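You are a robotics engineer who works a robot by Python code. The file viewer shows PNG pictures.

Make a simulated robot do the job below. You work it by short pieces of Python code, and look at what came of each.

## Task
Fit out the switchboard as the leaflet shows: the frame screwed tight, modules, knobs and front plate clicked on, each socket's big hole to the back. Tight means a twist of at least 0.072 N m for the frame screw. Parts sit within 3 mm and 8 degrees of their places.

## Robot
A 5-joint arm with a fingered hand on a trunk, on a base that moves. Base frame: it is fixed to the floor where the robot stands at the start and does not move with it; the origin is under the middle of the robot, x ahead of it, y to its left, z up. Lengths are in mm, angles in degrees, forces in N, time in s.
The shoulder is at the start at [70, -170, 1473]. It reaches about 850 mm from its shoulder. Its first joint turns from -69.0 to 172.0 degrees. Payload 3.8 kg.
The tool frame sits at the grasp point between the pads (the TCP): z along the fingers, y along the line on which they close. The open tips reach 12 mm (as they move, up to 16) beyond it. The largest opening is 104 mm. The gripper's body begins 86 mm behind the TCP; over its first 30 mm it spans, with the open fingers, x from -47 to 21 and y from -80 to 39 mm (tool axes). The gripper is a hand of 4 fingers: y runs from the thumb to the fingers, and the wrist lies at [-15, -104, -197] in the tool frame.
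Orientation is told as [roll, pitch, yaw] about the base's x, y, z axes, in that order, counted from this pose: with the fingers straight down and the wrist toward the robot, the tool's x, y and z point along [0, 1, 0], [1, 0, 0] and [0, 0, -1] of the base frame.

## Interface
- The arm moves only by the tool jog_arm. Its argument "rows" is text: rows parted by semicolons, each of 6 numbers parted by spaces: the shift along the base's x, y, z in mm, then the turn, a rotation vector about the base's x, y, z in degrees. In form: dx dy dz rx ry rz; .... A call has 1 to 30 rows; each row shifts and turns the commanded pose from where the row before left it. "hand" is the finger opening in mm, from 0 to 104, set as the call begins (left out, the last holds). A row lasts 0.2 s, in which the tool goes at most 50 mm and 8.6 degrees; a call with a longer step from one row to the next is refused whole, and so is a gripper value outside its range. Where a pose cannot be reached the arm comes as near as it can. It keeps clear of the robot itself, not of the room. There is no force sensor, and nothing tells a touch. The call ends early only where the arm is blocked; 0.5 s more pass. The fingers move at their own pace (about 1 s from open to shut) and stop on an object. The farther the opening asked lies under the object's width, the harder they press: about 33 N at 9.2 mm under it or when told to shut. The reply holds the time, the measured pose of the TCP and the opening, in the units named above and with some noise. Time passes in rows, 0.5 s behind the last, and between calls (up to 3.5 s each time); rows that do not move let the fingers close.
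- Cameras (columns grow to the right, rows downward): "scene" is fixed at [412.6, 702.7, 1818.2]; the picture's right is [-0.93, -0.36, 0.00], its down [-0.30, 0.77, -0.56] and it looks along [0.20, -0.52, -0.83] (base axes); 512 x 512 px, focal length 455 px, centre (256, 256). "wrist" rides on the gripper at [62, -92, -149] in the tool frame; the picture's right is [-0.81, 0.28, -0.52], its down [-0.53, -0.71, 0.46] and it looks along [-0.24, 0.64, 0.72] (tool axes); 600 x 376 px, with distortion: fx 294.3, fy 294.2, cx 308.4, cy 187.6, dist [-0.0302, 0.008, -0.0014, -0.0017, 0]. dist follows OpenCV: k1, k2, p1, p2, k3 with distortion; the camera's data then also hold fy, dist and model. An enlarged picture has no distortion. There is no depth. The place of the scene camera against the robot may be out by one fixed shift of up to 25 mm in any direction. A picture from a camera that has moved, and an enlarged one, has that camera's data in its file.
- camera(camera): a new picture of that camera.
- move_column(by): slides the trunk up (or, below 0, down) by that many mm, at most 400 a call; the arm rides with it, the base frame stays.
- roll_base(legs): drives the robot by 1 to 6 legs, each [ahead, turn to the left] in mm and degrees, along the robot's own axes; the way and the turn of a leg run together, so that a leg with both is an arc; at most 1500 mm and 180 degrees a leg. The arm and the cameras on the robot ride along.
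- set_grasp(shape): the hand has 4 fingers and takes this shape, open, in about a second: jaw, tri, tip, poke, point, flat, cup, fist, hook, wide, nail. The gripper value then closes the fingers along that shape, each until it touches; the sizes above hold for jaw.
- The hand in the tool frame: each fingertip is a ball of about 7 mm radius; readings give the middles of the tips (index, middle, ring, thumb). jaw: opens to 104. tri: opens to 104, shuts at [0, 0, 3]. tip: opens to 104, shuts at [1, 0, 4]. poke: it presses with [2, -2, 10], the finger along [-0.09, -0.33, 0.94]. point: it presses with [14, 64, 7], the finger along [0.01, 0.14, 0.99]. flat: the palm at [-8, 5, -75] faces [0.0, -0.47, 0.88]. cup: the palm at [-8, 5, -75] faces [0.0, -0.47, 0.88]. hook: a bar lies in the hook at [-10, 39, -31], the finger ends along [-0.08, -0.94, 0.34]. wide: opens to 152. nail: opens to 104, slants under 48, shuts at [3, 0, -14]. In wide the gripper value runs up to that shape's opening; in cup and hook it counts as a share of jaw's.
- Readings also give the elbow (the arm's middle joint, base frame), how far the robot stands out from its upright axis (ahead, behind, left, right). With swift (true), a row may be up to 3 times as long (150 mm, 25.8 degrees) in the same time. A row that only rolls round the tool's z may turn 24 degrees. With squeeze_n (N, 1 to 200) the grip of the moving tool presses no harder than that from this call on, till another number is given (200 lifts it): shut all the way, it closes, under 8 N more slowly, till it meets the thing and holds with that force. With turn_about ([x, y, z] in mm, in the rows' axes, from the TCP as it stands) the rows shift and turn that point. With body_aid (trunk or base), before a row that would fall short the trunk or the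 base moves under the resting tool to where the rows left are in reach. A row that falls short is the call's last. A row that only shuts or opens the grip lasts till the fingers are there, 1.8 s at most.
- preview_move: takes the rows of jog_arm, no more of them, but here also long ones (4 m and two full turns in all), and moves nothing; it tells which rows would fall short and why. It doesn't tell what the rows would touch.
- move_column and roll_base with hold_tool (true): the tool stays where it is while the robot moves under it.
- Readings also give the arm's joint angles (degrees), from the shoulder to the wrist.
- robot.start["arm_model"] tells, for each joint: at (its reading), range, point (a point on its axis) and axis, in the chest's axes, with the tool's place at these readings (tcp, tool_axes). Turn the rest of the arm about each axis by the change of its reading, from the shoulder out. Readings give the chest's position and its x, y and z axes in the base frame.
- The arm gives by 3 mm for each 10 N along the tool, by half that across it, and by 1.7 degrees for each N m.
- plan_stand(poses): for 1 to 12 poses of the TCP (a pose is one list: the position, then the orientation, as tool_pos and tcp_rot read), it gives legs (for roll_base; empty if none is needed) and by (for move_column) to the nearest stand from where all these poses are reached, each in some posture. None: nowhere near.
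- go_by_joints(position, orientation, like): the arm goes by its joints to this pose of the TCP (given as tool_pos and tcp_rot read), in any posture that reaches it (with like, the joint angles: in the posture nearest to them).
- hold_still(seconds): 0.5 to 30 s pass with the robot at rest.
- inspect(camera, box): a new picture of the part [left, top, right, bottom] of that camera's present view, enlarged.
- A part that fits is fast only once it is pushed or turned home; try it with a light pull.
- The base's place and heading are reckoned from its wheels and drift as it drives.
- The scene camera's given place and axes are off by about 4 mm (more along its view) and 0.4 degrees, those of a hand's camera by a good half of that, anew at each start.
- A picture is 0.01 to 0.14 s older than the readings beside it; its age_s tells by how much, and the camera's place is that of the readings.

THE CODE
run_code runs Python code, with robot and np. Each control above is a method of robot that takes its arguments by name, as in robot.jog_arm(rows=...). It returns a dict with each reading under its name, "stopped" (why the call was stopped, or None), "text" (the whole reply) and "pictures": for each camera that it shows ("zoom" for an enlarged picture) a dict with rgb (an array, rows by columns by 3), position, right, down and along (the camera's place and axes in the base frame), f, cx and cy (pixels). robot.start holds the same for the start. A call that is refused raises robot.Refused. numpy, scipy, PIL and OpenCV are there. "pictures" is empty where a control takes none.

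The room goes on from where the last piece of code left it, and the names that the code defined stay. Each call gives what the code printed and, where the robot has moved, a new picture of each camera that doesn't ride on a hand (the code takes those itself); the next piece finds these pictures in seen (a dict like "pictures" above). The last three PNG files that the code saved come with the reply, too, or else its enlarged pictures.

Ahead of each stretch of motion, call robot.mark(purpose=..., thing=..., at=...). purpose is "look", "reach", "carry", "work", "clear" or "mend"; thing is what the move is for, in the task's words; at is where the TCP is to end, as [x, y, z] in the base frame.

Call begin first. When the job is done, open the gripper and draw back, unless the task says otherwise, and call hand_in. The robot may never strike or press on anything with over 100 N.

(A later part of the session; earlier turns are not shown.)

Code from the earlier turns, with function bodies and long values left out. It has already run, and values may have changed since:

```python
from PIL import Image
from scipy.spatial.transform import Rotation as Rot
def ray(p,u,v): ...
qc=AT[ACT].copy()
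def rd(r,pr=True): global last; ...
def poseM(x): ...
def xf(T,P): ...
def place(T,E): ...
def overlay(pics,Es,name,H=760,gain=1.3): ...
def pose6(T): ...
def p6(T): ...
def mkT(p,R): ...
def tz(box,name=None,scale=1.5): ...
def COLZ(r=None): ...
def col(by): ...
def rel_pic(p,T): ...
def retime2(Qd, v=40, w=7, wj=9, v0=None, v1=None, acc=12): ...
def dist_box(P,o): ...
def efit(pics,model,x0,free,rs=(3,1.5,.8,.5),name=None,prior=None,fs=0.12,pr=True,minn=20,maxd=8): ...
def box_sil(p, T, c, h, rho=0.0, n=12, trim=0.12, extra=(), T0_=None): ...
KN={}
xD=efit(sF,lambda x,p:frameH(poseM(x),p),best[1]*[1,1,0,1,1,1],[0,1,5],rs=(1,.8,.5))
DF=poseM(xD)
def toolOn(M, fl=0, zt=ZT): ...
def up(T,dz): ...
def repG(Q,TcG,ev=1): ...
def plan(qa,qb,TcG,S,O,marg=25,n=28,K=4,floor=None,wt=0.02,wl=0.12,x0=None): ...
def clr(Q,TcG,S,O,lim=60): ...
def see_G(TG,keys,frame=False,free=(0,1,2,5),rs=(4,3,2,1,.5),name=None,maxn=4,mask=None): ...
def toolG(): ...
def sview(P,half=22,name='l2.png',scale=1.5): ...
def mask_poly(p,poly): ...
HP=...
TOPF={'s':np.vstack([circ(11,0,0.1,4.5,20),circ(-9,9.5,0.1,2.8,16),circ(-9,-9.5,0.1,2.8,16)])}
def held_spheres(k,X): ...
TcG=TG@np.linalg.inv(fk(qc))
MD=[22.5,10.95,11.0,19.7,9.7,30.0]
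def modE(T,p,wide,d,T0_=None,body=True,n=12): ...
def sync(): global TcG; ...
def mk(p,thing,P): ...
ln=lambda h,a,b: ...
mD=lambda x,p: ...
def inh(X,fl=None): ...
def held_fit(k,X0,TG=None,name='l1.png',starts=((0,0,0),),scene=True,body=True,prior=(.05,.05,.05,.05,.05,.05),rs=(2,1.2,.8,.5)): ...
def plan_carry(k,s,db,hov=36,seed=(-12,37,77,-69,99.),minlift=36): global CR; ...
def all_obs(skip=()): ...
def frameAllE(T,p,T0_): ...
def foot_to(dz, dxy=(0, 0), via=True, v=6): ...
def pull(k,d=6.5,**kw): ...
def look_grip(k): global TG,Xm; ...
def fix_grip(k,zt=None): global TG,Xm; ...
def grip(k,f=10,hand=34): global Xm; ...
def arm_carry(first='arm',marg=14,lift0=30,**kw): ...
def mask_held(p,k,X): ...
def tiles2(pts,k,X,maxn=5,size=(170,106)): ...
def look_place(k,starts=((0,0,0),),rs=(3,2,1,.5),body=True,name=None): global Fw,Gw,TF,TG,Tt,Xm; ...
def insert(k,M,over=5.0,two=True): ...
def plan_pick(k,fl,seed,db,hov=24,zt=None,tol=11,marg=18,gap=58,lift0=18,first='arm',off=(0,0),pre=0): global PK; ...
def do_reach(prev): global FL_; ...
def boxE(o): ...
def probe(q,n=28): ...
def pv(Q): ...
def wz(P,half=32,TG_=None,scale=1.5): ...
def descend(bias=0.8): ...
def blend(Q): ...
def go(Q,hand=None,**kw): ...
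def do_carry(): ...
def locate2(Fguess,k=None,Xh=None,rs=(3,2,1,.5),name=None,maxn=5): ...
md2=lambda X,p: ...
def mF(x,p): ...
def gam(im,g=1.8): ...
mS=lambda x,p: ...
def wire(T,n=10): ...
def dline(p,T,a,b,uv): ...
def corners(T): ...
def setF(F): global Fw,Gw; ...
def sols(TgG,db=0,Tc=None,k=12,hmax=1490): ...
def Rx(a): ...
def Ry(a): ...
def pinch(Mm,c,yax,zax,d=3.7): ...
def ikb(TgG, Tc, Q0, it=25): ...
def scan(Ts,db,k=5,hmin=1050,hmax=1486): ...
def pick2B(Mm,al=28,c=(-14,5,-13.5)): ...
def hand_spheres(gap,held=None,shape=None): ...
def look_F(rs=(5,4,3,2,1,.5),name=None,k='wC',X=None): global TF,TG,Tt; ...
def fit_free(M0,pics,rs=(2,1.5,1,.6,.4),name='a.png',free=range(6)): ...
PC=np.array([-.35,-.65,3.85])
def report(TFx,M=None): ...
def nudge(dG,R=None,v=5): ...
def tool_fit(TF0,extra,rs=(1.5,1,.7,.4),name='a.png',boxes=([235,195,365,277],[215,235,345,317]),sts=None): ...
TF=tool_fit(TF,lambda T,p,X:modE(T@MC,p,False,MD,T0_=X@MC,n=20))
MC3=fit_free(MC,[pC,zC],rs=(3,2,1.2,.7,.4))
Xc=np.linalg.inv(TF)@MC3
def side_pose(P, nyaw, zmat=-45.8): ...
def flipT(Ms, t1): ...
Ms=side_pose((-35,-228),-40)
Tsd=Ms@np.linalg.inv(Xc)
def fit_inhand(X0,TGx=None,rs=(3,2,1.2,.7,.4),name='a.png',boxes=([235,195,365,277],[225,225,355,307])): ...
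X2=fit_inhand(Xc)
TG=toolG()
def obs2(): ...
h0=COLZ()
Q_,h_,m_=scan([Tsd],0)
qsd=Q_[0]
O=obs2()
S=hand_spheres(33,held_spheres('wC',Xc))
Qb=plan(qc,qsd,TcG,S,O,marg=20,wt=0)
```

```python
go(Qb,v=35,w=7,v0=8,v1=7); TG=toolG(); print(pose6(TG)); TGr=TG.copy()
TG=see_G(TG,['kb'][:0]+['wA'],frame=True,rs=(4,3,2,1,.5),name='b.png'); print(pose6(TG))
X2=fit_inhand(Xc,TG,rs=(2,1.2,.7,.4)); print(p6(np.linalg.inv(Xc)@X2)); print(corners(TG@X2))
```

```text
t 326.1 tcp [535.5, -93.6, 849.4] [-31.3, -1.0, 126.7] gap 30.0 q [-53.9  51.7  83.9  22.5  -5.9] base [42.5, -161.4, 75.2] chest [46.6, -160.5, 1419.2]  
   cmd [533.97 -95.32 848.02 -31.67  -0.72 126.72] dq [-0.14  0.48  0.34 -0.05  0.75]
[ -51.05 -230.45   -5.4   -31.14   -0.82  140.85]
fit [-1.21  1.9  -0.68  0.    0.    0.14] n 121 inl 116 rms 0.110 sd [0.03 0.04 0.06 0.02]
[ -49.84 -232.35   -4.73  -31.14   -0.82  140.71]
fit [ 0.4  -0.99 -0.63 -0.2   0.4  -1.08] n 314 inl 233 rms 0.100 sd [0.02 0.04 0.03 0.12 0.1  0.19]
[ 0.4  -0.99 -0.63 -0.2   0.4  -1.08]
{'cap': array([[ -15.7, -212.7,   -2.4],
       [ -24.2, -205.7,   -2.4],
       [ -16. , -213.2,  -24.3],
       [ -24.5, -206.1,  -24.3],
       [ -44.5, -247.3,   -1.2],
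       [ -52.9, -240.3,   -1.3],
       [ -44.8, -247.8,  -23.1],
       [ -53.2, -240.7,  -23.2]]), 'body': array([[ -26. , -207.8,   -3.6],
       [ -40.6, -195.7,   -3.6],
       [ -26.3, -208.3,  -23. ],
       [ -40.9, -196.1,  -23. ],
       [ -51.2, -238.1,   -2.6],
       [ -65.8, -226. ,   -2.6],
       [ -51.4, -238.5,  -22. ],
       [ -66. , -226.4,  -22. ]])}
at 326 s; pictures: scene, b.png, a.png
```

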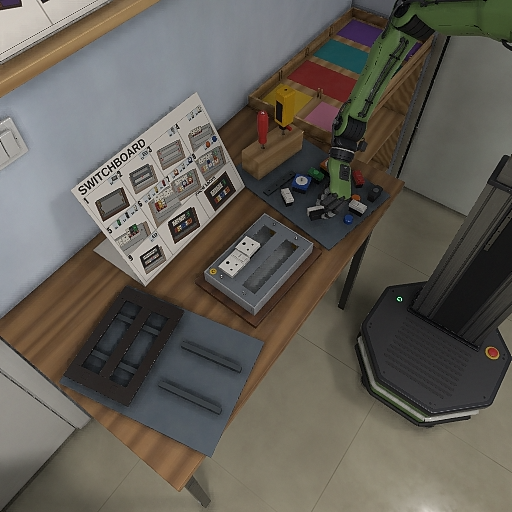

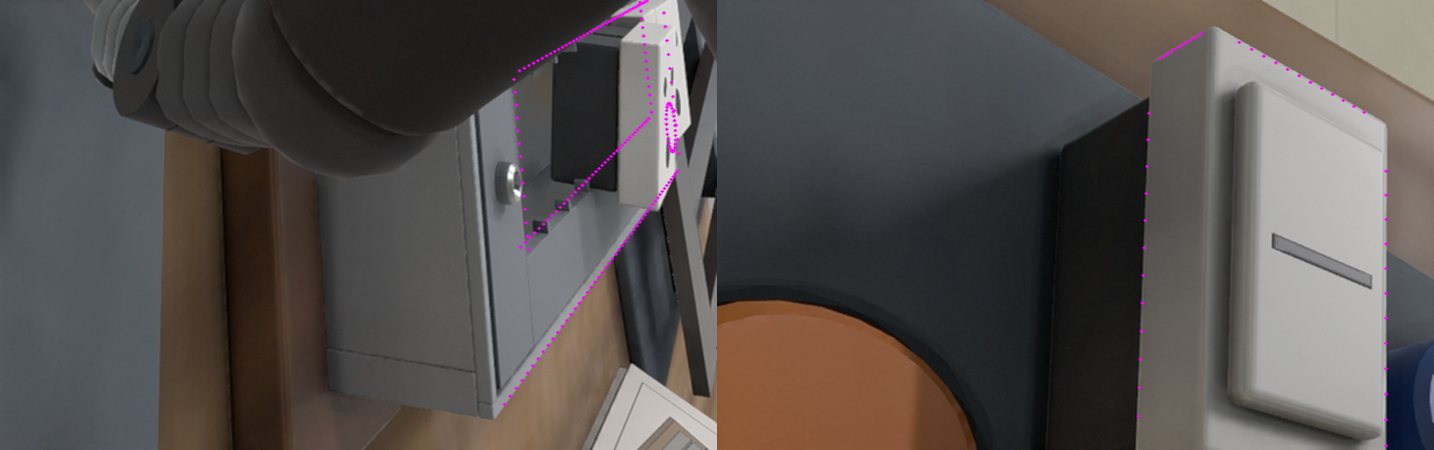

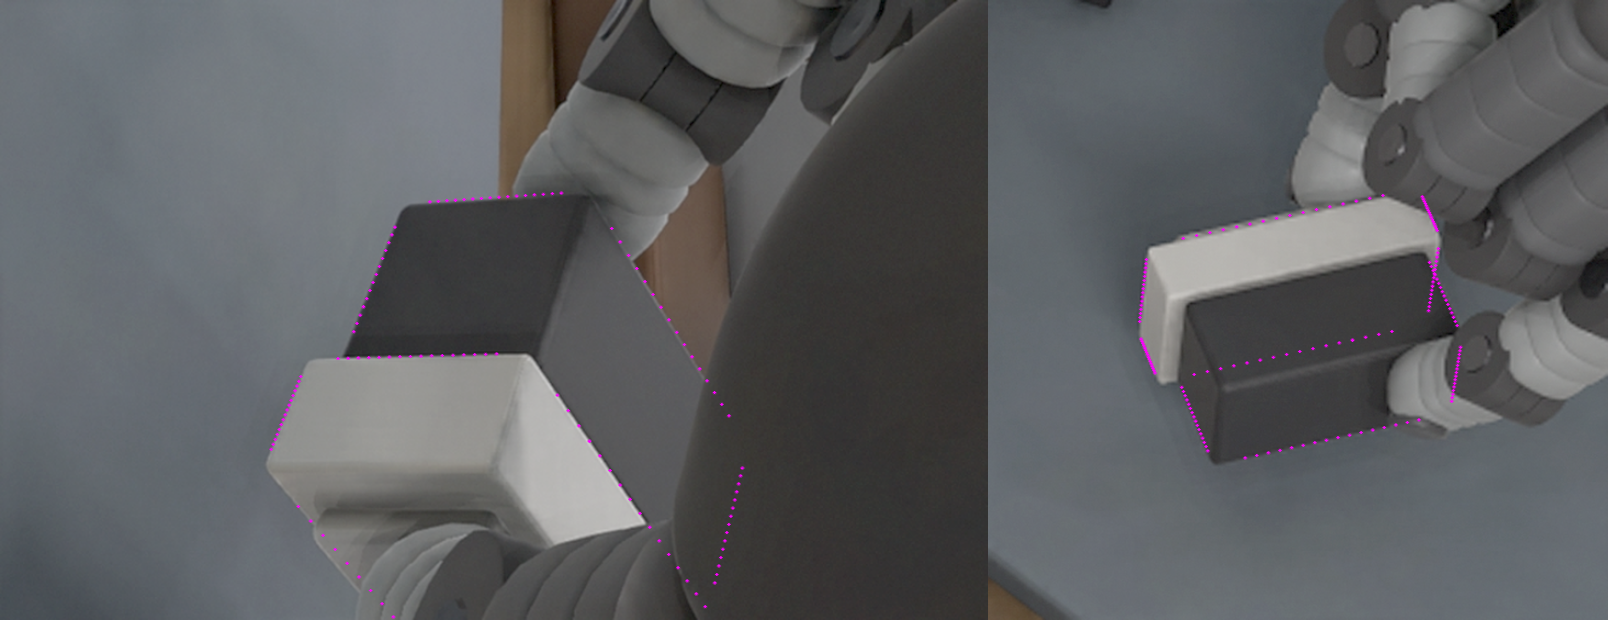

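```python
col(-22.3); rd(robot.jog_arm(rows='0 0 0 0 0 0',hand=52)); Ml=up(TG@X2,-22.3); col(45); TG=toolG()
pC=sview(xf(Ml,[0,0,-14]),half=18,name=None,scale=1.5)
ML=fit_free(Ml,[pC],rs=(3,2,1.2,.7,.4),free=(0,2,3,4)); print(corners(ML))
```

```text
t 327.0 tcp [533.7, -91.7, 827.1] [-31.8, -0.8, 126.7] gap 30.0 q [-53.6  51.3  83.8  22.3  -6.5] base [42.5, -161.5, 75.1] chest [46.6, -159.3, 1397.2]  
t 328.6 tcp [534.1, -91.8, 826.9] [-31.8, -0.8, 126.7] gap 51.9 q [-53.6  51.3  83.8  22.3  -6.5] base [42.5, -161.4, 75.2] chest [47.1, -158.9, 1397.8]  
t 329.7 tcp [535.1, -92.8, 872.3] [-31.8, -0.8, 126.7] gap 52.0 q [-53.6  51.4  83.7  22.4  -6.4] base [42.5, -161.5, 75.2] chest [47.1, -158.9, 1443.5]  
fit [ 0.32  0.   -1.26 -2.25 -0.53  0.  ] n 159 inl 96 rms 0.131 sd [0.05 0.16 0.89 0.23]
{'cap': array([[ -16.6, -211.5,  -24.7],
       [ -25. , -204.4,  -25.2],
       [ -16.3, -212.5,  -46.6],
       [ -24.7, -205.4,  -47. ],
       [ -45.7, -245.8,  -23.6],
       [ -54.1, -238.7,  -24. ],
       [ -45.4, -246.8,  -45.4],
       [ -53.8, -239.8,  -45.9]]), 'body': array([[ -26.8, -206.6,  -26.3],
       [ -41.3, -194.3,  -27.1],
       [ -26.5, -207.5,  -45.7],
       [ -41. , -195.2,  -46.5],
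       [ -52.3, -236.7,  -25.3],
       [ -66.8, -224.4,  -26.1],
       [ -52. , -237.6,  -44.7],
       [ -66.5, -225.3,  -45.5]])}
at 330 s; pictures: scene, a.png
```

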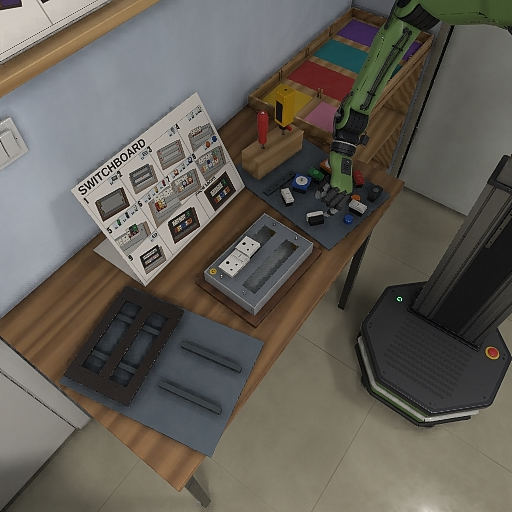

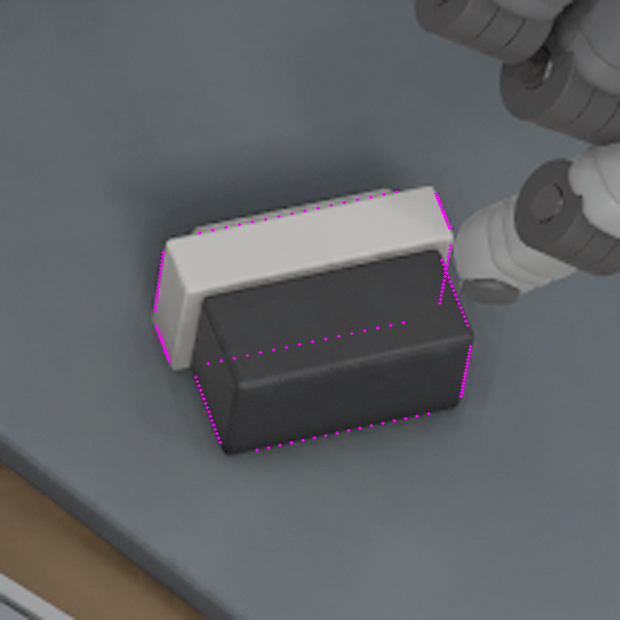

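```python
def lying(x):
    M=side_pose(x[:2],x[2]); E=xf(M,[0,-10.95,-11]); R=Rot.from_rotvec(M[:3,0]*np.radians(-3.76)).as_matrix(); return mkT(E-R@E,R)@M
x0=np.r_[xf(ML,[0,0,-5.5])[:2],-40.3]; M0=lying(x0); print(corners(M0)['body'][:,2])
x=efit([pC],lambda x,p:modE(lying(x),p,False,MD,T0_=M0,n=16),x0,range(3),rs=(2,1,.5)); ML=lying(x)
Tf=flipT(ML,52); sync(); Tc0=TcG.copy(); h0=COLZ(); Q_,h_,m_=scan(Tf,0); print([pose6(T) for T in Tf],Q_,h_,m_); i=m_.argmax(); Tf=Tf[i]; qf=Q_[i]; hf=h_[i]
Xf_=np.linalg.inv(Tf)@ML; O=obs2(); S=hand_spheres(58); clr([qf],up(TcG,hf-h0),S,O,40)
O['wC']=([*xf(ML,[0,0,-14])],[23,17,11],x[2]+90); Qb=plan(qc,qf,TcG,S,O,marg=18,wt=0); repG(Qb,TcG,10); clr(Qb,TcG,S,O,40); print(pv(retime2(Qb,v=35,w=8,v0=8,v1=7)))
for yw in(-40,-35,-30,-25):
    Ms=[poseM([-35,-232,-15.8,0,0,yw+f]) for f in(0,180)]; Ts=[M@np.linalg.inv(Xf_) for M in Ms]; Q_,h_,m_=scan(Ts+[toolOn(Ms[0])],0); print(yw,[pose6(T)[3:].round(0) for T in Ts],h_,m_)
    for j in(0,1):
        if m_[j]>0: clr([Q_[j]],up(TcG,h_[j]-h0),S,obs2(),40)
```

```text
[-25.2 -26.4 -44.6 -45.8 -25.2 -26.4 -44.6 -45.8]
fit [ -34.75 -225.59  -39.46] n 156 inl 109 rms 0.127 sd [0.03 0.03 0.18]
[array([ -32.79, -227.2 ,  -32.02,   48.24,    0.  ,   50.54]), array([ -32.79, -227.2 ,  -32.02,  -48.24,    0.  , -129.46])] [[-37.46  42.05  51.9   45.36 100.42]
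 [-66.    99.71  65.8   82.75 -55.41]] [1403.87 1177.63] [28.54 -1.  ]
{'table': 2, 'wD': 2, 'grn': 27, 'yel': 37, 'blu': 2, 'ora': 30, 'kb': 36}
[-54.  51.  84.  22.  -6.] [ -51. -231.   16.] [-31.5  -0.8 140.9]
[-52.  51.  80.  26.   7.] [ -47. -230.   14.] [-23.9  -7.  131.2]
[-50.  51.  77.  29.  21.] [ -44. -229.   12.] [-14.8 -12.  120.5]
[-48.  50.  73.  32.  34.] [ -42. -229.   12.] [ -4.5 -15.3 108.9]
[-47.  49.  69.  36.  47.] [ -42. -229.   12.] [  6.7 -16.5  96.6]
[-45.  47.  65.  38.  61.] [ -41. -229.   11.] [ 18.1 -15.4  84.1]
[-42.  46.  61.  41.  74.] [ -38. -228.   10.] [ 28.9 -12.2  71.9]
[-40.  44.  56.  43.  87.] [ -36. -228.    8.] [39.  -6.9 60.5]
[-37.  42.  52.  45. 100.] [ -33. -227.    7.] [48.2  0.  50.5]
[-37.  42.  52.  45. 100.] [ -33. -227.    7.] [48.2  0.  50.5]
{'table': 35, 'wD': 25, 'blu': 36, 'wC': 17}
every row is in reach
-40 [array([-38.,  -0., -40.]), array([-38.,   0., 140.])] [1486.92 1431.64 1500.71] [-1.   17.83 -1.  ]
{'table': 16, 'blu': 36}
-35 [array([-38.,   0., -35.]), array([-38.,   0., 145.])] [1486.63 1414.37 1481.43] [-1.   14.82 31.85]
{'table': 16, 'wD': 39, 'blu': 35}
-30 [array([-38.,   0., -30.]), array([-38.,   0., 150.])] [1472.36 1399.19 1463.99] [18.44 12.21 31.2 ]
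{'box': 32, 'table': 16, 'wD': 18, 'blu': 39}
{'table': 16, 'wD': 37, 'blu': 34}
-25 [array([-38.,   0., -25.]), array([-38.,   0., 155.])] [1448.66 1385.49 1448.36] [12.26  9.87 31.24]
{'box': 32, 'table': 16, 'wD': 18}
{'table': 16, 'wD': 34, 'blu': 32}
at 330 s; pictures: scene
```

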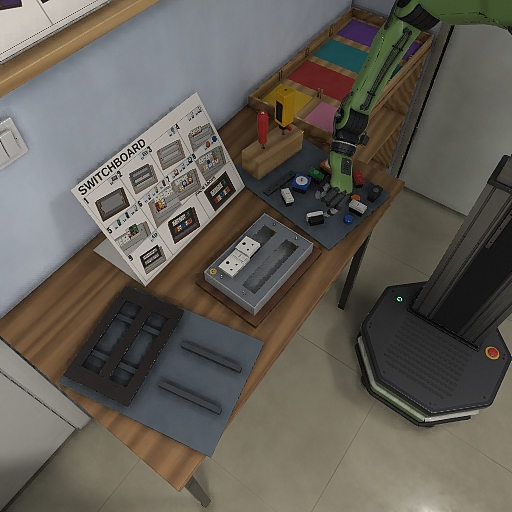

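```python
S=hand_spheres(58); O=obs2()
for t in(36,40,44,48):
    Tf=flipT(ML,t)[0]; Q_,h_,m_=scan([Tf],0); print('t',t,h_,m_,end=' '); clr([Q_[0]],up(TcG,h_[0]-h0),S,O,30); Xf_=np.linalg.inv(Tf)@ML
    W=xf(Tf,S[:,:3]); 
    for j in('wD','blu'): dd=dist_box(W,O[j])-S[:,3]; print('   ',j,S[dd.argmin()],end='')
    print()
    for yw in(-45,-38,-30):
        Ms=[poseM([-40,-232,-15.8,0,0,yw+f]) for f in(0,180)]; Ts=[M@np.linalg.inv(Xf_) for M in Ms]; Q_,h_,m_=scan(Ts,0)
        for j in(0,1):
            if m_[j]>0: print('     ',pose6(Ts[j])[3:].round(0),int(h_[j]),int(m_[j]),end=' '); clr([Q_[j]],up(TcG,h_[j]-h0),S,O,30)
```

```text
t 36 [1442.76] [26.79] {'table': 2, 'wD': 7, 'blu': 25}
    wD [-30.  30. -55.  10.]    blu [-26.   0. -66.  11.]
      [-54.   0. -45.] 1405 5 {'box': -10, 'table': 15, 'wD': 15, 'sA': -12}
      [-54.   0. -38.] 1410 7 {'box': -10, 'table': 15, 'wD': 15, 'sA': -3}
      [-54.   0. 142.] 1470 30 {'red': 5, 'table': 15, 'yel': 28}
      [-54.   0. 150.] 1428 22 {'red': 6, 'table': 15, 'wA': 27, 'yel': 29, 'ora': 24}
t 40 [1433.37] [26.87] {'table': 2, 'wD': 5, 'blu': 20}
    wD [-30.  30. -55.  10.]    blu [-26.   0. -66.  11.]
      [-50.   0. -45.] 1424 2 {'box': 0, 'table': 15, 'wD': 19, 'sA': -1}
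      [-50.   0. -38.] 1433 13 {'box': 0, 'table': 15, 'wD': 17, 'sA': 4}
      [-50.   0. 142.] 1460 26 {'red': 16, 'table': 15}
      [-50.   0. -30.] 1408 2 {'box': 0, 'table': 15, 'wD': 15, 'sA': 27}
      [-50.   0. 150.] 1422 19 {'red': 17, 'table': 15}
t 44 [1423.81] [27.21] {'table': 2, 'wD': 3, 'blu': 15}
    wD [-32.  30. -60.  11.]    blu [-26.  18. -90.  22.]
      [-46.   0. -38.] 1454 18 {'box': 11, 'table': 15, 'wD': 20, 'sA': 14}
      [-46.   0. 142.] 1449 22 {'red': 27, 'table': 15}
      [-46.   0. -30.] 1433 7 {'box': 11, 'table': 15, 'wD': 17}
      [-46.   0. 150.] 1415 17 {'red': 28, 'table': 15}
t 48 [1413.99] [27.77] {'table': 2, 'wD': 2, 'blu': 8}
    wD [-32.  30. -60.  11.]    blu [-26.  18. -90.  22.]
      [-42.   0. 135.] 1470 25 {'table': 16}
      [-42.   0. -38.] 1473 18 {'box': 22, 'table': 16, 'wD': 22, 'sA': 24}
      [-42.   0. 142.] 1437 19 {'table': 16}
      [-42.   0. -30.] 1454 13 {'box': 22, 'table': 16, 'wD': 19}
      [-42.   0. 150.] 1407 14 {'table': 16}
at 330 s; pictures: none, as the robot has not moved
```

```python
Tf=flipT(ML,42)[0]; Q_,h_,m_=scan([Tf],0); qf,hf=Q_[0],h_[0]; print(hf,COLZ()); mk('mend','white switch lying on the mat',Tf[:3,3])
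O=obs2(); O['wC']=([*xf(ML,[0,0,-14])],[23,17,11],x[2]+90); TcU=up(TcG,18); Qb=plan(qc,qf,TcU,S,O,marg=18,wt=0); repG(Qb,TcU,20); clr(Qb,TcU,S,O,40)
col(18); go(Qb,hand=56,v=35,w=8,v0=8,v1=7); TG=toolG()
p=sview(np.array([10,-245,-10.]),half=42,name=None,scale=2); overlay([p],[np.c_[xf(TG,S[:,:3]),S[:,:3]]],'a.png',H=1000)
w=robot.camera(camera='wrist')['pictures']['wrist']; Image.fromarray(w['rgb']).resize((1200,752),Image.LANCZOS).save('b.png')
```

```text
1428.6194396063788 1443.0
[-54.  51.  84.  22.  -6.] [ -51. -231.   34.] [-31.5  -0.8 140.9]
[-50.  49.  78.  25.  19.] [ -45. -230.   23.] [-16.1 -10.1 119.7]
[-46.  47.  72.  28.  44.] [ -41. -229.   15.] [  2.4 -13.5  96.3]
[-43.  45.  66.  31.  69.] [ -39. -228.   11.] [ 21.8 -10.1  72.9]
[-39.  42.  58.  32.  94.] [ -33. -227.    1.] [38.2  0.  50.5]
[-39.  42.  58.  32.  94.] [ -33. -227.    1.] [38.2  0.  50.5]
{'table': 35, 'wD': 29, 'wC': 16}
t 330.6 tcp [535.6, -91.8, 890.6] [-31.8, -0.8, 126.7] gap 52.0 q [-53.6  51.3  83.7  22.4  -6.5] base [42.5, -161.5, 75.2] chest [47.4, -160.2, 1461.1]  
t 334.7 tcp [552.7, -93.3, 858.8] [38.7, -0.4, 36.8] gap 56.4 q [-39.2  42.   58.6  32.7  94.3] base [42.5, -161.4, 75.2] chest [45.8, -158.0, 1458.1]  
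   cmd [552.21 -90.69 854.91  38.31  -0.23  36.33] dq [-0.21  0.24  0.12  0.7   0.27]
at 335 s; pictures: scene, a.png, b.png
```

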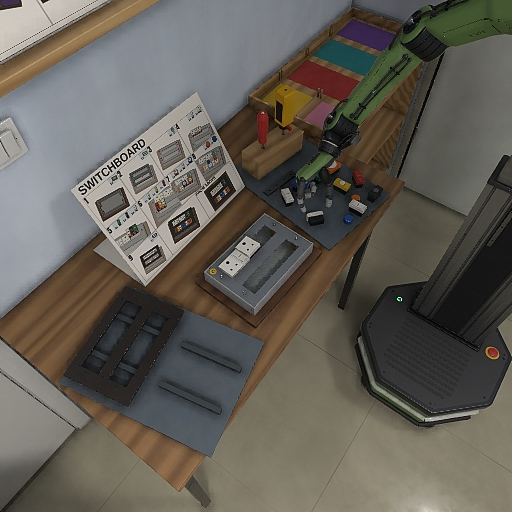

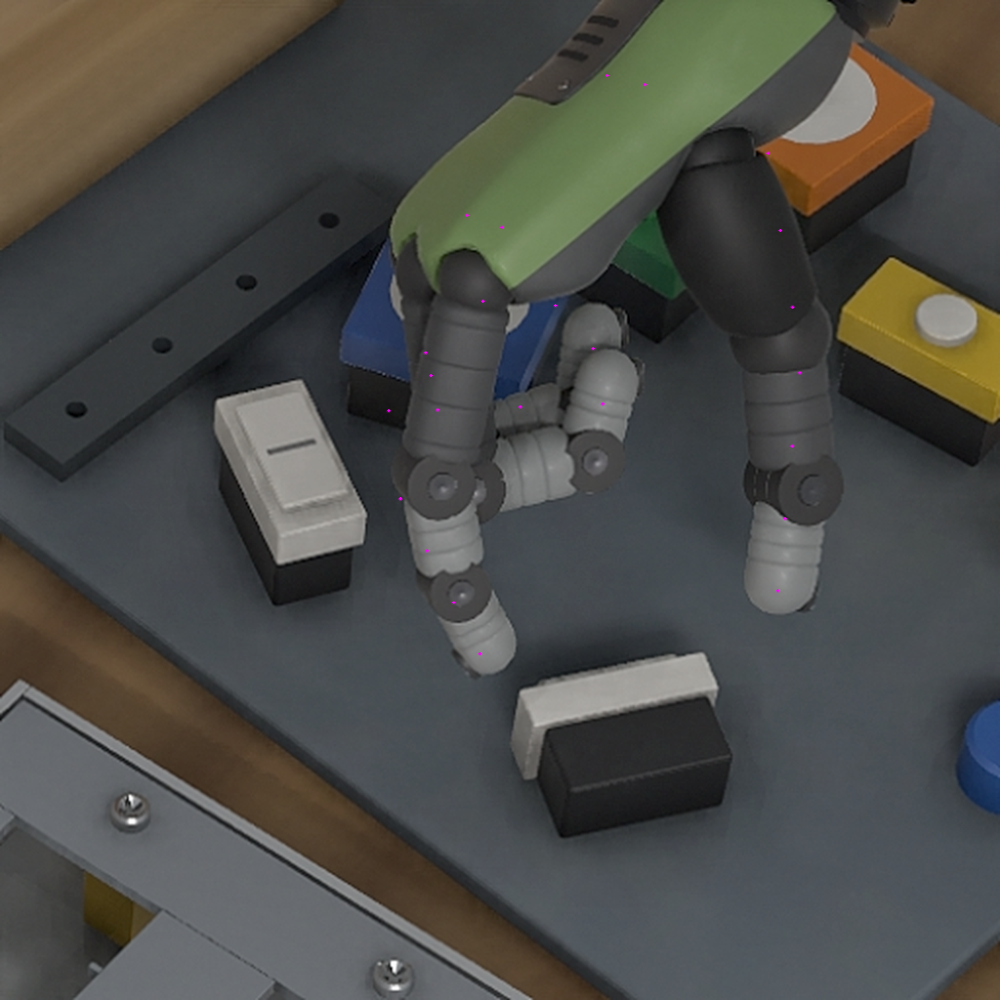

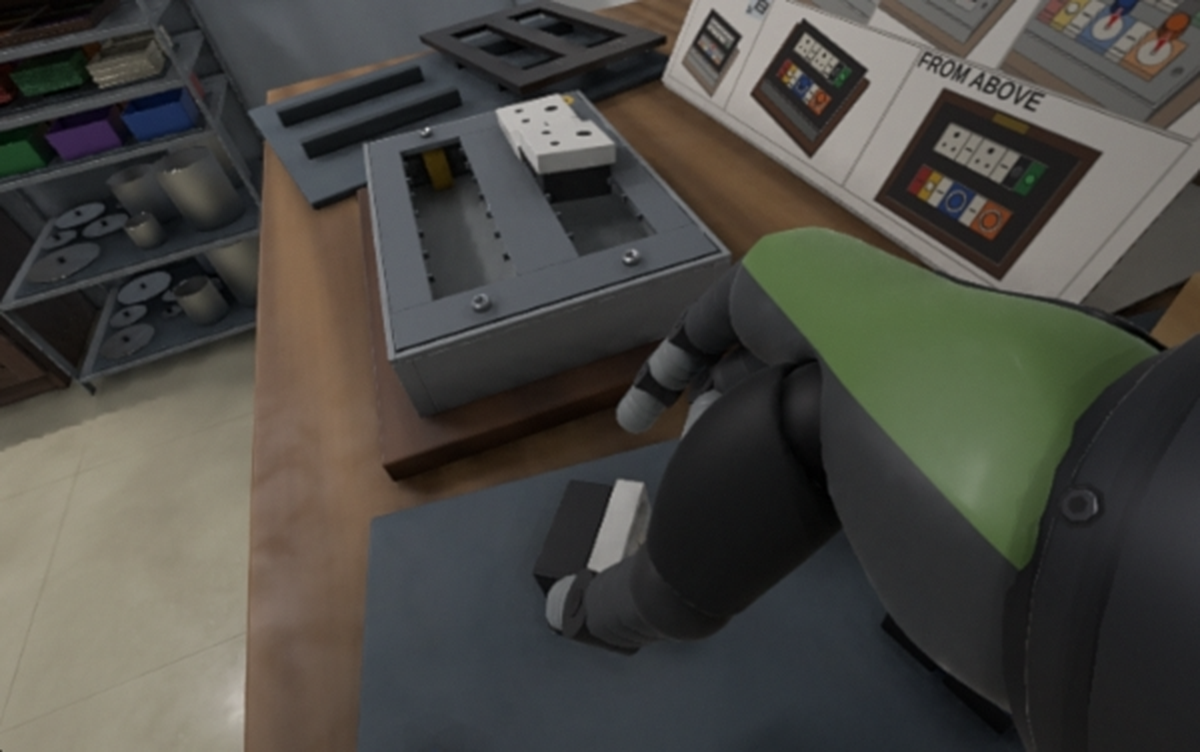

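```python
MLF=np.linalg.inv(DF)@ML; TF=np.linalg.inv(DF)@TG; print(pose6(TG))
TF=tool_fit(TF,lambda T,p,X:modE(T@MLF,p,False,MD,T0_=X@MLF,n=20),boxes=([240,230,345,305],),name='a.png'); TG=DF@TF; print(pose6(TG))
pT=rel_pic(p,TG); s=1024/1000
def onx(p,u,v,x):
    o,d=ray(p,u,v); return o+d*(x-o[0])/d[0]
print('midPIP',onx(pT,478*s,490*s,-3),'midDIP',onx(pT,595*s,460*s,-2),'idxPIP',onx(pT,440*s,487*s,14),'idxDIP',onx(pT,460*s,595*s,10),'ring mid link',onx(pT,520*s,408*s,-27),'tip',onx(pT,490*s,647*s,0),onx(pT,778*s,580*s,0),last['fingertips'])
Pg=xf(ML,[0,0,-5.5]); d=Pg-xf(TG,PC); print(d); Tn=mkT(d,np.eye(3))@TG
for n,P in(('ringPIP',[-31,25,-38]),('ringDIP',[-27,0,-40]),('midPIP',[-11,27,-33])): print(n,[round(float(dist_box(xf(Tn,np.array([P],float)),obs2()[j])[0]),1) for j in('wD','blu','table')])
```

```text
[ -33.41 -226.22    2.12   38.82   -0.22   50.79]
[(581, [-0.1, 0.4, -2.1]), (581, [-0.0, 0.4, -2.2]), (581, [-0.1, 0.4, -2.1]), (570, [-0.1, 0.5, -2.2]), (567, [-0.0, 0.5, -2.2]), (566, [-0.0, 0.5, -2.2])]
[ -33.37 -226.63    4.25   38.79   -0.06   50.87]
midPIP [ -3.    30.59 -30.83] midDIP [ -2.     3.02 -32.45] idxPIP [ 14.    43.95 -36.76] idxDIP [ 10.    41.55 -11.04] ring mid link [-27.    11.41 -42.51] tip [ 0.   33.42  4.42] [  0.   -35.75   2.75] [[0.4, 34.4, 3.2], [-9.0, -5.1, -46.5], [-25.6, -6.4, -56.4], [0.0, -35.8, 3.7]]
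[  0.13   0.66 -35.54]
ringPIP [19.2, 48.4, 24.9]
ringDIP [43.5, 40.1, 29.0]
midPIP [31.0, 65.1, 33.6]
at 335 s; pictures: a.png
```

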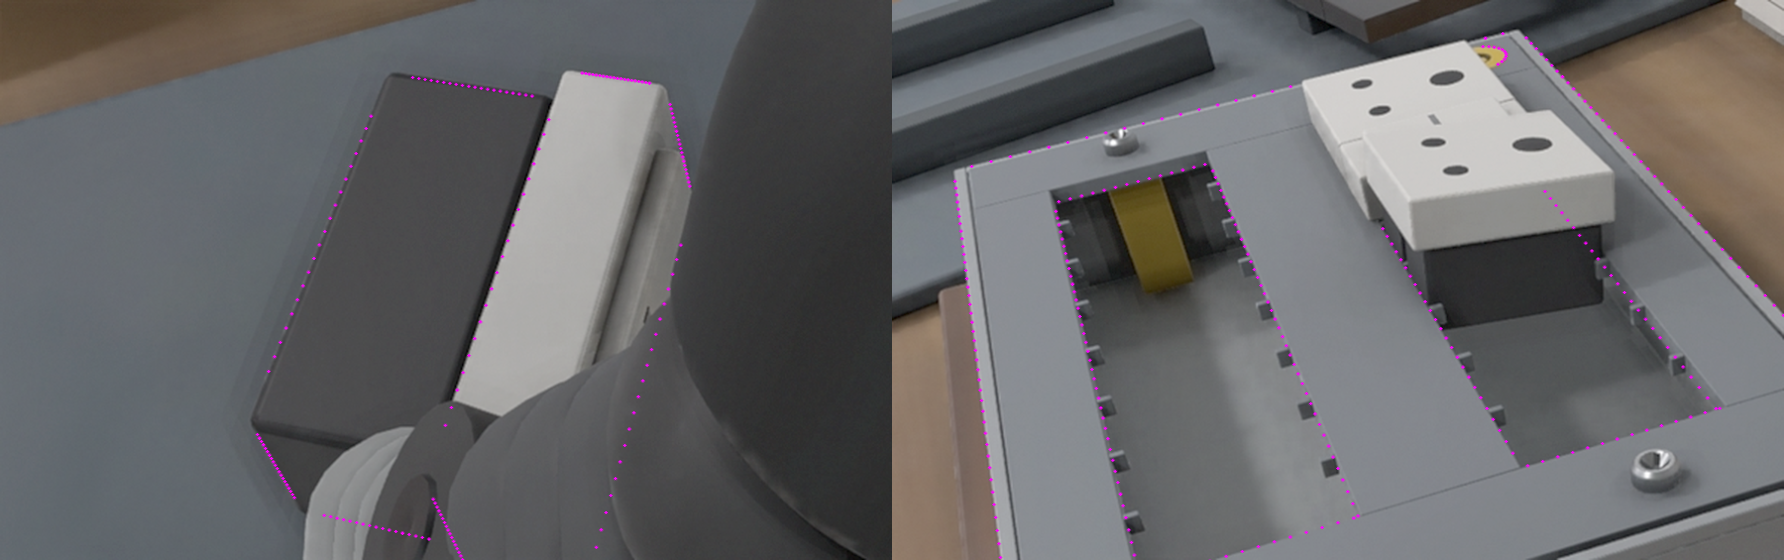

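```python
col(-34.5); TG=up(TG,-34.5); X0=np.linalg.inv(TG)@ML
Xf_=fit_inhand(X0,None,rs=(3,2,1.2,.7,.4)); print(p6(np.linalg.inv(X0)@Xf_)); print('tips in module',xf(np.linalg.inv(Xf_),np.array(last['fingertips'])[[0,3]]).round(1), xf(np.linalg.inv(X0),np.array(last['fingertips'])[[0,3]]).round(1))
p=sview(np.array([0,-240,-20.]),half=32,name='b.png',scale=1.5)
```

```text
t 335.5 tcp [553.0, -94.0, 822.0] [38.7, -0.3, 36.5] gap 56.4 q [-38.9  41.7  58.1  32.8  94. ] base [42.5, -161.4, 75.2] chest [47.0, -158.0, 1424.9]  
fit [-2.87  8.54  2.51 -4.29  1.86 -3.78] n 146 inl 123 rms 0.083 sd [0.08 0.19 0.08 0.13 0.21 0.37]
Traceback (most recent call last):
  File "code288", line 2, in <module>
    Xf_=fit_inhand(X0,None,rs=(3,2,1.2,.7,.4)); print(p6(np.linalg.inv(X0)@Xf_)); print('tips in module',xf(np.linalg.inv(Xf_),np.array(last['fingertips'])[[0,3]]).round(1), xf(np.linalg.inv(X0),np.array(last['fingertips'])[[0,3]]).round(1))
  File "code280", line 6, in fit_inhand
    return fit_free(X0,ps,rs=rs,name=name)
  File "code272", line 7, in fit_free
    md=lambda x,p:modE(M0@poseM(x),p,False,MD,T0_=M0,body=True,n=16); x=efit(pics,md,np.zeros(6),free,rs=rs); overlay(pics[:2],[md(x,p) for p in pics[:2]],name,H=620,gain=1.7); return M0@poseM(x)
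                                                                        ~~~~^^^^^^^^^^^^^^^^^^^^^^^^^^^^^^^^
  File "code85", line 19, in efit
    if inl.sum()<minn or np.abs(x-np.array(x0,float)).max()>maxd: raise RuntimeError('fit: implausible')
                                                                  ^^^^^^^^^^^^^^^^^^^^^^^^^^^^^^^^^^^^^^
RuntimeError: fit: implausible
at 336 s; pictures: scene, 1705_zoom.png, 1706_zoom.png
```

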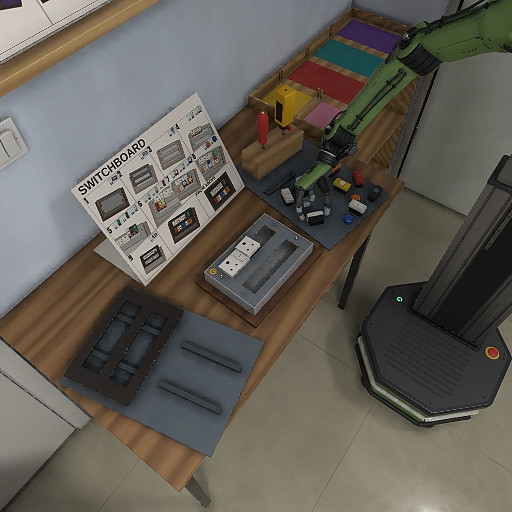

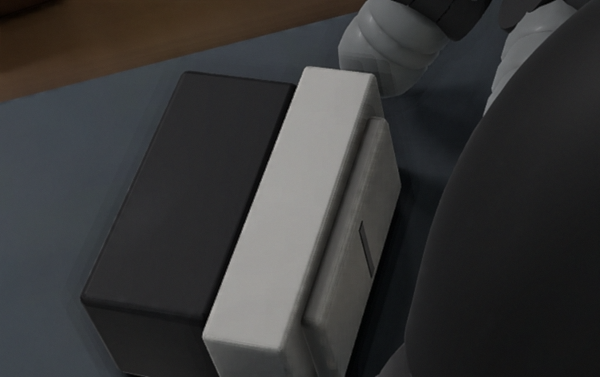

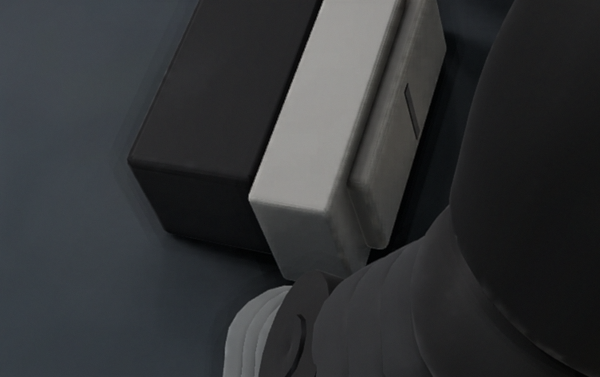

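```python
def modW(T,p,T0_): return np.vstack([modE(T,p,False,MD,T0_=T0_,n=20),box_sil(p,T,np.array([0,0,1.]),[17,8.3,2],.8,n=14,T0_=T0_),place(T,TOPF['w'])])
TF=np.linalg.inv(DF)@TG; TF=tool_fit(TF,lambda T,p,X:modW(T@MLF,p,X@MLF),boxes=([235,195,365,277],[225,225,355,307]),name='a.png'); TG=DF@TF; print(pose6(TG)); X0=np.linalg.inv(TG)@ML
print(xf(np.linalg.inv(X0),np.array(last['fingertips'])[[0,3]]).round(1))
p=sview(np.array([0,-240,-20.]),half=32,name='b.png',scale=1.5)
```

```text
[(578, [-1.0, 0.7, 1.0]), (575, [-1.0, 0.7, 1.0]), (574, [-1.0, 0.7, 1.0]), (554, [-1.0, 0.7, 1.0]), (400, [-1.0, 0.6, 1.2]), (370, [-1.1, 0.5, 1.2])]
[ -32.37 -227.4   -31.22   38.61   -0.15   50.71]
[[ 34.5   1.   -4.1]
 [-35.7   0.2  -4. ]]
at 336 s; pictures: a.png, b.png
```

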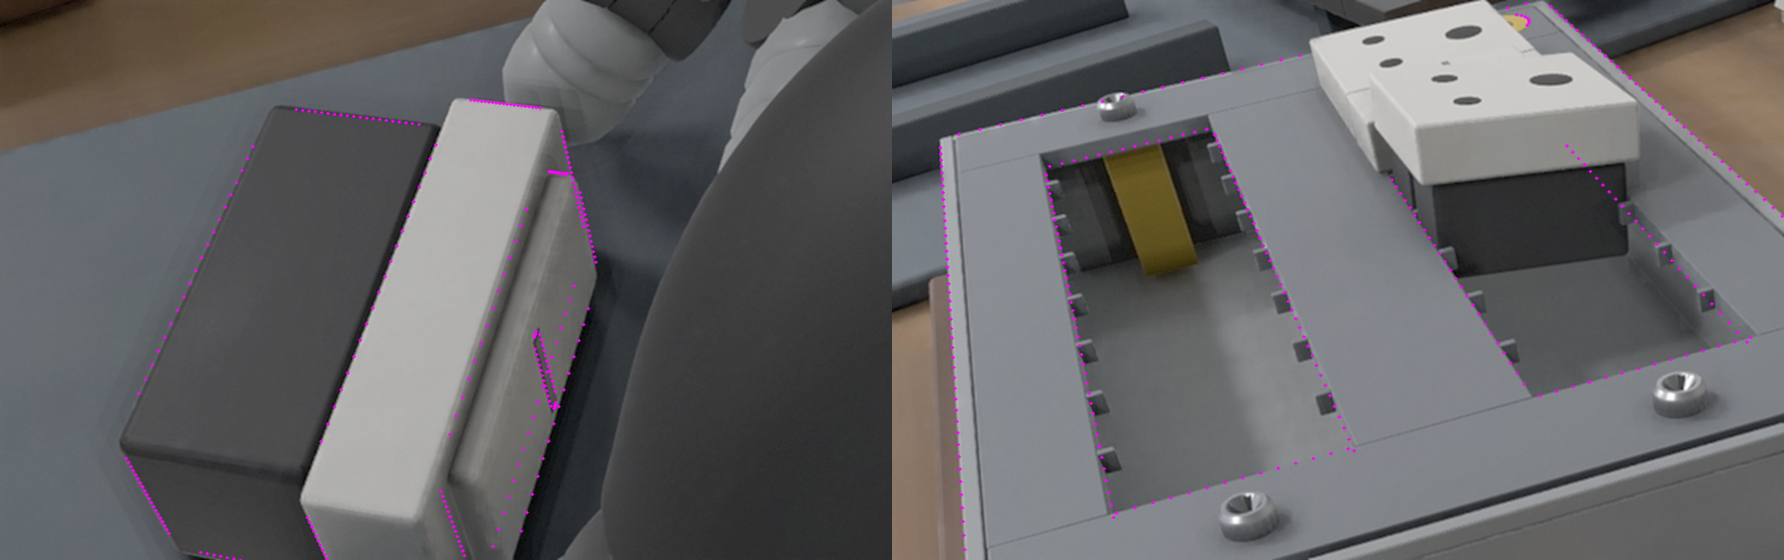

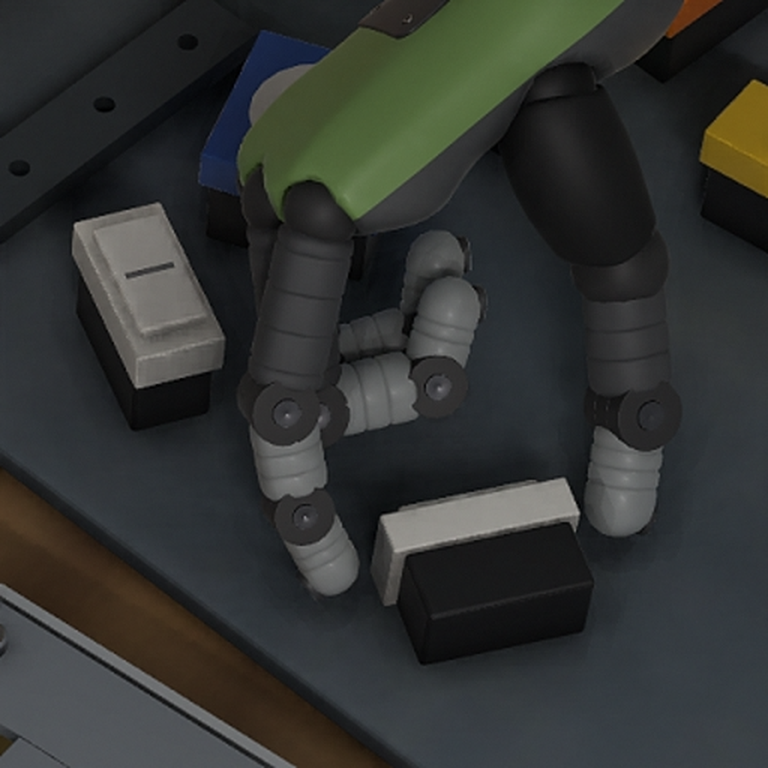

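```python
r=rd(robot.jog_arm(rows='0 0 0 0 0 0',hand=35,squeeze_n=9)); print(r['fingertips'])
def fit_w(X0,TGx,rs=(2,1.2,.7,.4),name='a.png',boxes=([235,195,365,277],[225,225,355,307]),prior=.1):
    ps=[mask_poly(tz(b,None,1.5),HP) for b in boxes]; ps=[ps[0],rel_pic(sview(xf(TGx@X0,[0,0,-14]),half=18,name=None,scale=1.3),TGx),ps[1]]
    md=lambda x,p:modW(X0@poseM(x),p,X0); x=efit(ps,md,np.zeros(6),range(6),rs=rs,prior=lambda y:y*prior); overlay(ps[:2],[md(x,p) for p in ps[:2]],name,H=620,gain=1.7); return X0@poseM(x)
Xf_=fit_w(X0,TG); sync(); Tc0=TcG.copy(); h0=COLZ()
Ms=[poseM([-40,-230,-15.8,0,0,-28+f]) for f in(0,180)]; Ts=[M@np.linalg.inv(Xf_) for M in Ms]; Q_,h_,m_=scan(Ts,0); print([pose6(T) for T in Ts],h_,m_,h0)
j=int(np.argmax([abs(pose6(T)[5]) for T in Ts])); Mu,Tu,qu,hu=Ms[j],Ts[j],Q_[j],h_[j]; S=hand_spheres(45,held_spheres('wC',Xf_)); O=obs2(); clr([qu],up(TcG,hu-h0),S,O,40)
TcU=up(TcG,32); Qb=plan(qc,qu,TcU,S,O,marg=18,wt=0); repG(Qb,TcU,10); clr(Qb,TcU,S,O,40)
```

```text
t 337.0 tcp [552.8, -92.1, 823.0] [38.7, -0.4, 36.5] gap 39.6 q [-38.8  41.6  58.1  32.7  93.8] base [42.5, -161.5, 75.2] chest [48.2, -159.3, 1425.5]  
[[0.3, 27.0, 4.1], [-9.3, -4.4, -53.5], [-25.6, -7.6, -61.2], [0.1, -27.9, 3.8]]
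fit [-0.33 -0.58  0.26 -0.93 -1.39  0.87] n 622 inl 316 rms 0.125 sd [0.03 0.04 0.02 0.14 0.09 0.18]
[array([ -37.9 , -227.  ,  -17.6 ,  -46.72,    1.55,  -28.69]), array([ -42.1 , -233.  ,  -17.6 ,  -46.72,    1.55,  151.31])] [1431.07 1411.56] [ 8.18 16.53] 1426.0
{'red': 30, 'table': -1, 'wA': 38, 'ora': 39, 'kb': 36}
[-39.  42.  58.  33.  94.] [ -32. -227.    1.] [38.6 -0.1 50.7]
[-40.  43.  60.  33.  79.] [ -33. -228.    2.] [29.4 -7.5 62.6]
[-41.  43.  62.  34.  63.] [ -33. -228.    3.] [ 18.8 -13.1  75.6]
[-42.  44.  64.  34.  48.] [ -34. -228.    5.] [  7.3 -16.5  89.4]
[-43.  44.  66.  34.  33.] [ -35. -229.    7.] [ -4.7 -17.4 103.4]
[-45.  45.  68.  35.  18.] [ -36. -229.   11.] [-16.7 -15.8 117.1]
[-46.  45.  70.  35.   2.] [ -37. -230.   16.] [-27.9 -12.  129.9]
[-48.  45.  72.  36. -13.] [ -40. -232.   22.] [-37.9  -6.  141.3]
[-49.  45.  74.  36. -28.] [ -42. -233.   29.] [-46.7   1.6 151.3]
[-49.  45.  74.  36. -28.] [ -42. -233.   29.] [-46.7   1.6 151.3]
{'table': 22, 'wD': 29}
at 337 s; pictures: scene, a.png
```

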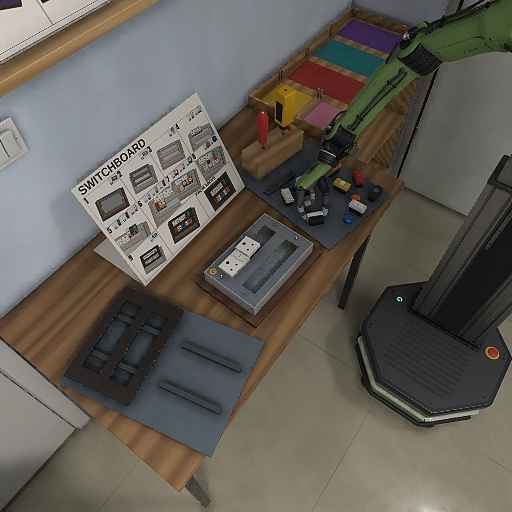

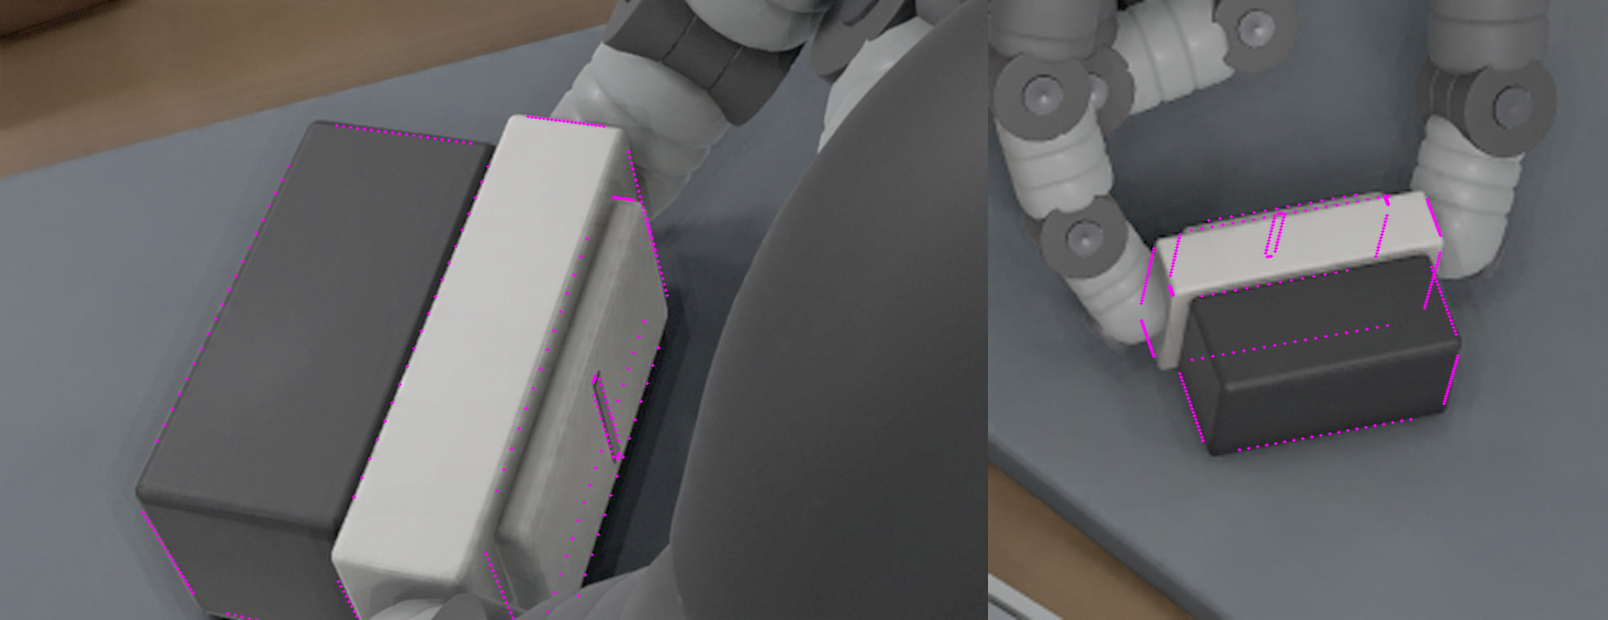

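```python
mk('mend','white switch upright on the mat',Tu[:3,3]); col(32); go(Qb,v=35,w=8,v0=8,v1=7); col(-30)
TG=toolG(); TG=see_G(TG,['wA','yel'],frame=False,rs=(4,3,2,1,.5),name='b.png'); print(pose6(TG))
Xf2=fit_w(Xf_,TG); print(p6(TG@Xf2)); print(corners(TG@Xf2)['body'][:,2])
```

```text
t 338.1 tcp [553.6, -92.2, 854.2] [38.6, -0.5, 36.5] gap 39.1 q [-39.   41.7  58.2  32.7  94. ] base [42.5, -161.5, 75.2] chest [47.4, -160.8, 1457.0]  
t 342.5 tcp [543.0, -93.6, 882.4] [-47.3, 1.4, 137.1] gap 39.0 q [-49.3  45.5  74.   35.8 -28.1] base [42.5, -161.4, 75.2] chest [47.0, -160.7, 1457.0]  
   cmd [541.62 -96.01 881.94 -47.08   1.58 137.13] dq [ 0.17  0.07  0.06 -0.08  0.02]
t 343.5 tcp [542.8, -93.3, 852.5] [-47.3, 1.6, 137.0] gap 39.0 q [-49.2  45.3  73.9  35.7 -28.2] base [42.5, -161.4, 75.2] chest [46.2, -159.0, 1428.9]  
fit [-0.42  0.16 -0.21  0.    0.   -0.1 ] n 158 inl 134 rms 0.030 sd [0.05 0.04 0.03 0.02]
[ -43.06 -229.76   -2.47  -47.12    1.6   151.17]
fit [-0.53  0.82 -0.04  0.56  0.69 -0.52] n 638 inl 363 rms 0.142 sd [0.04 0.03 0.02 0.17 0.1  0.11]
[ -40.88 -227.74   -0.7     0.16    0.74  151.35]
[-11.9 -30.9 -12.  -31.  -11.4 -30.4 -11.5 -30.5]
at 344 s; pictures: scene, b.png, a.png
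```

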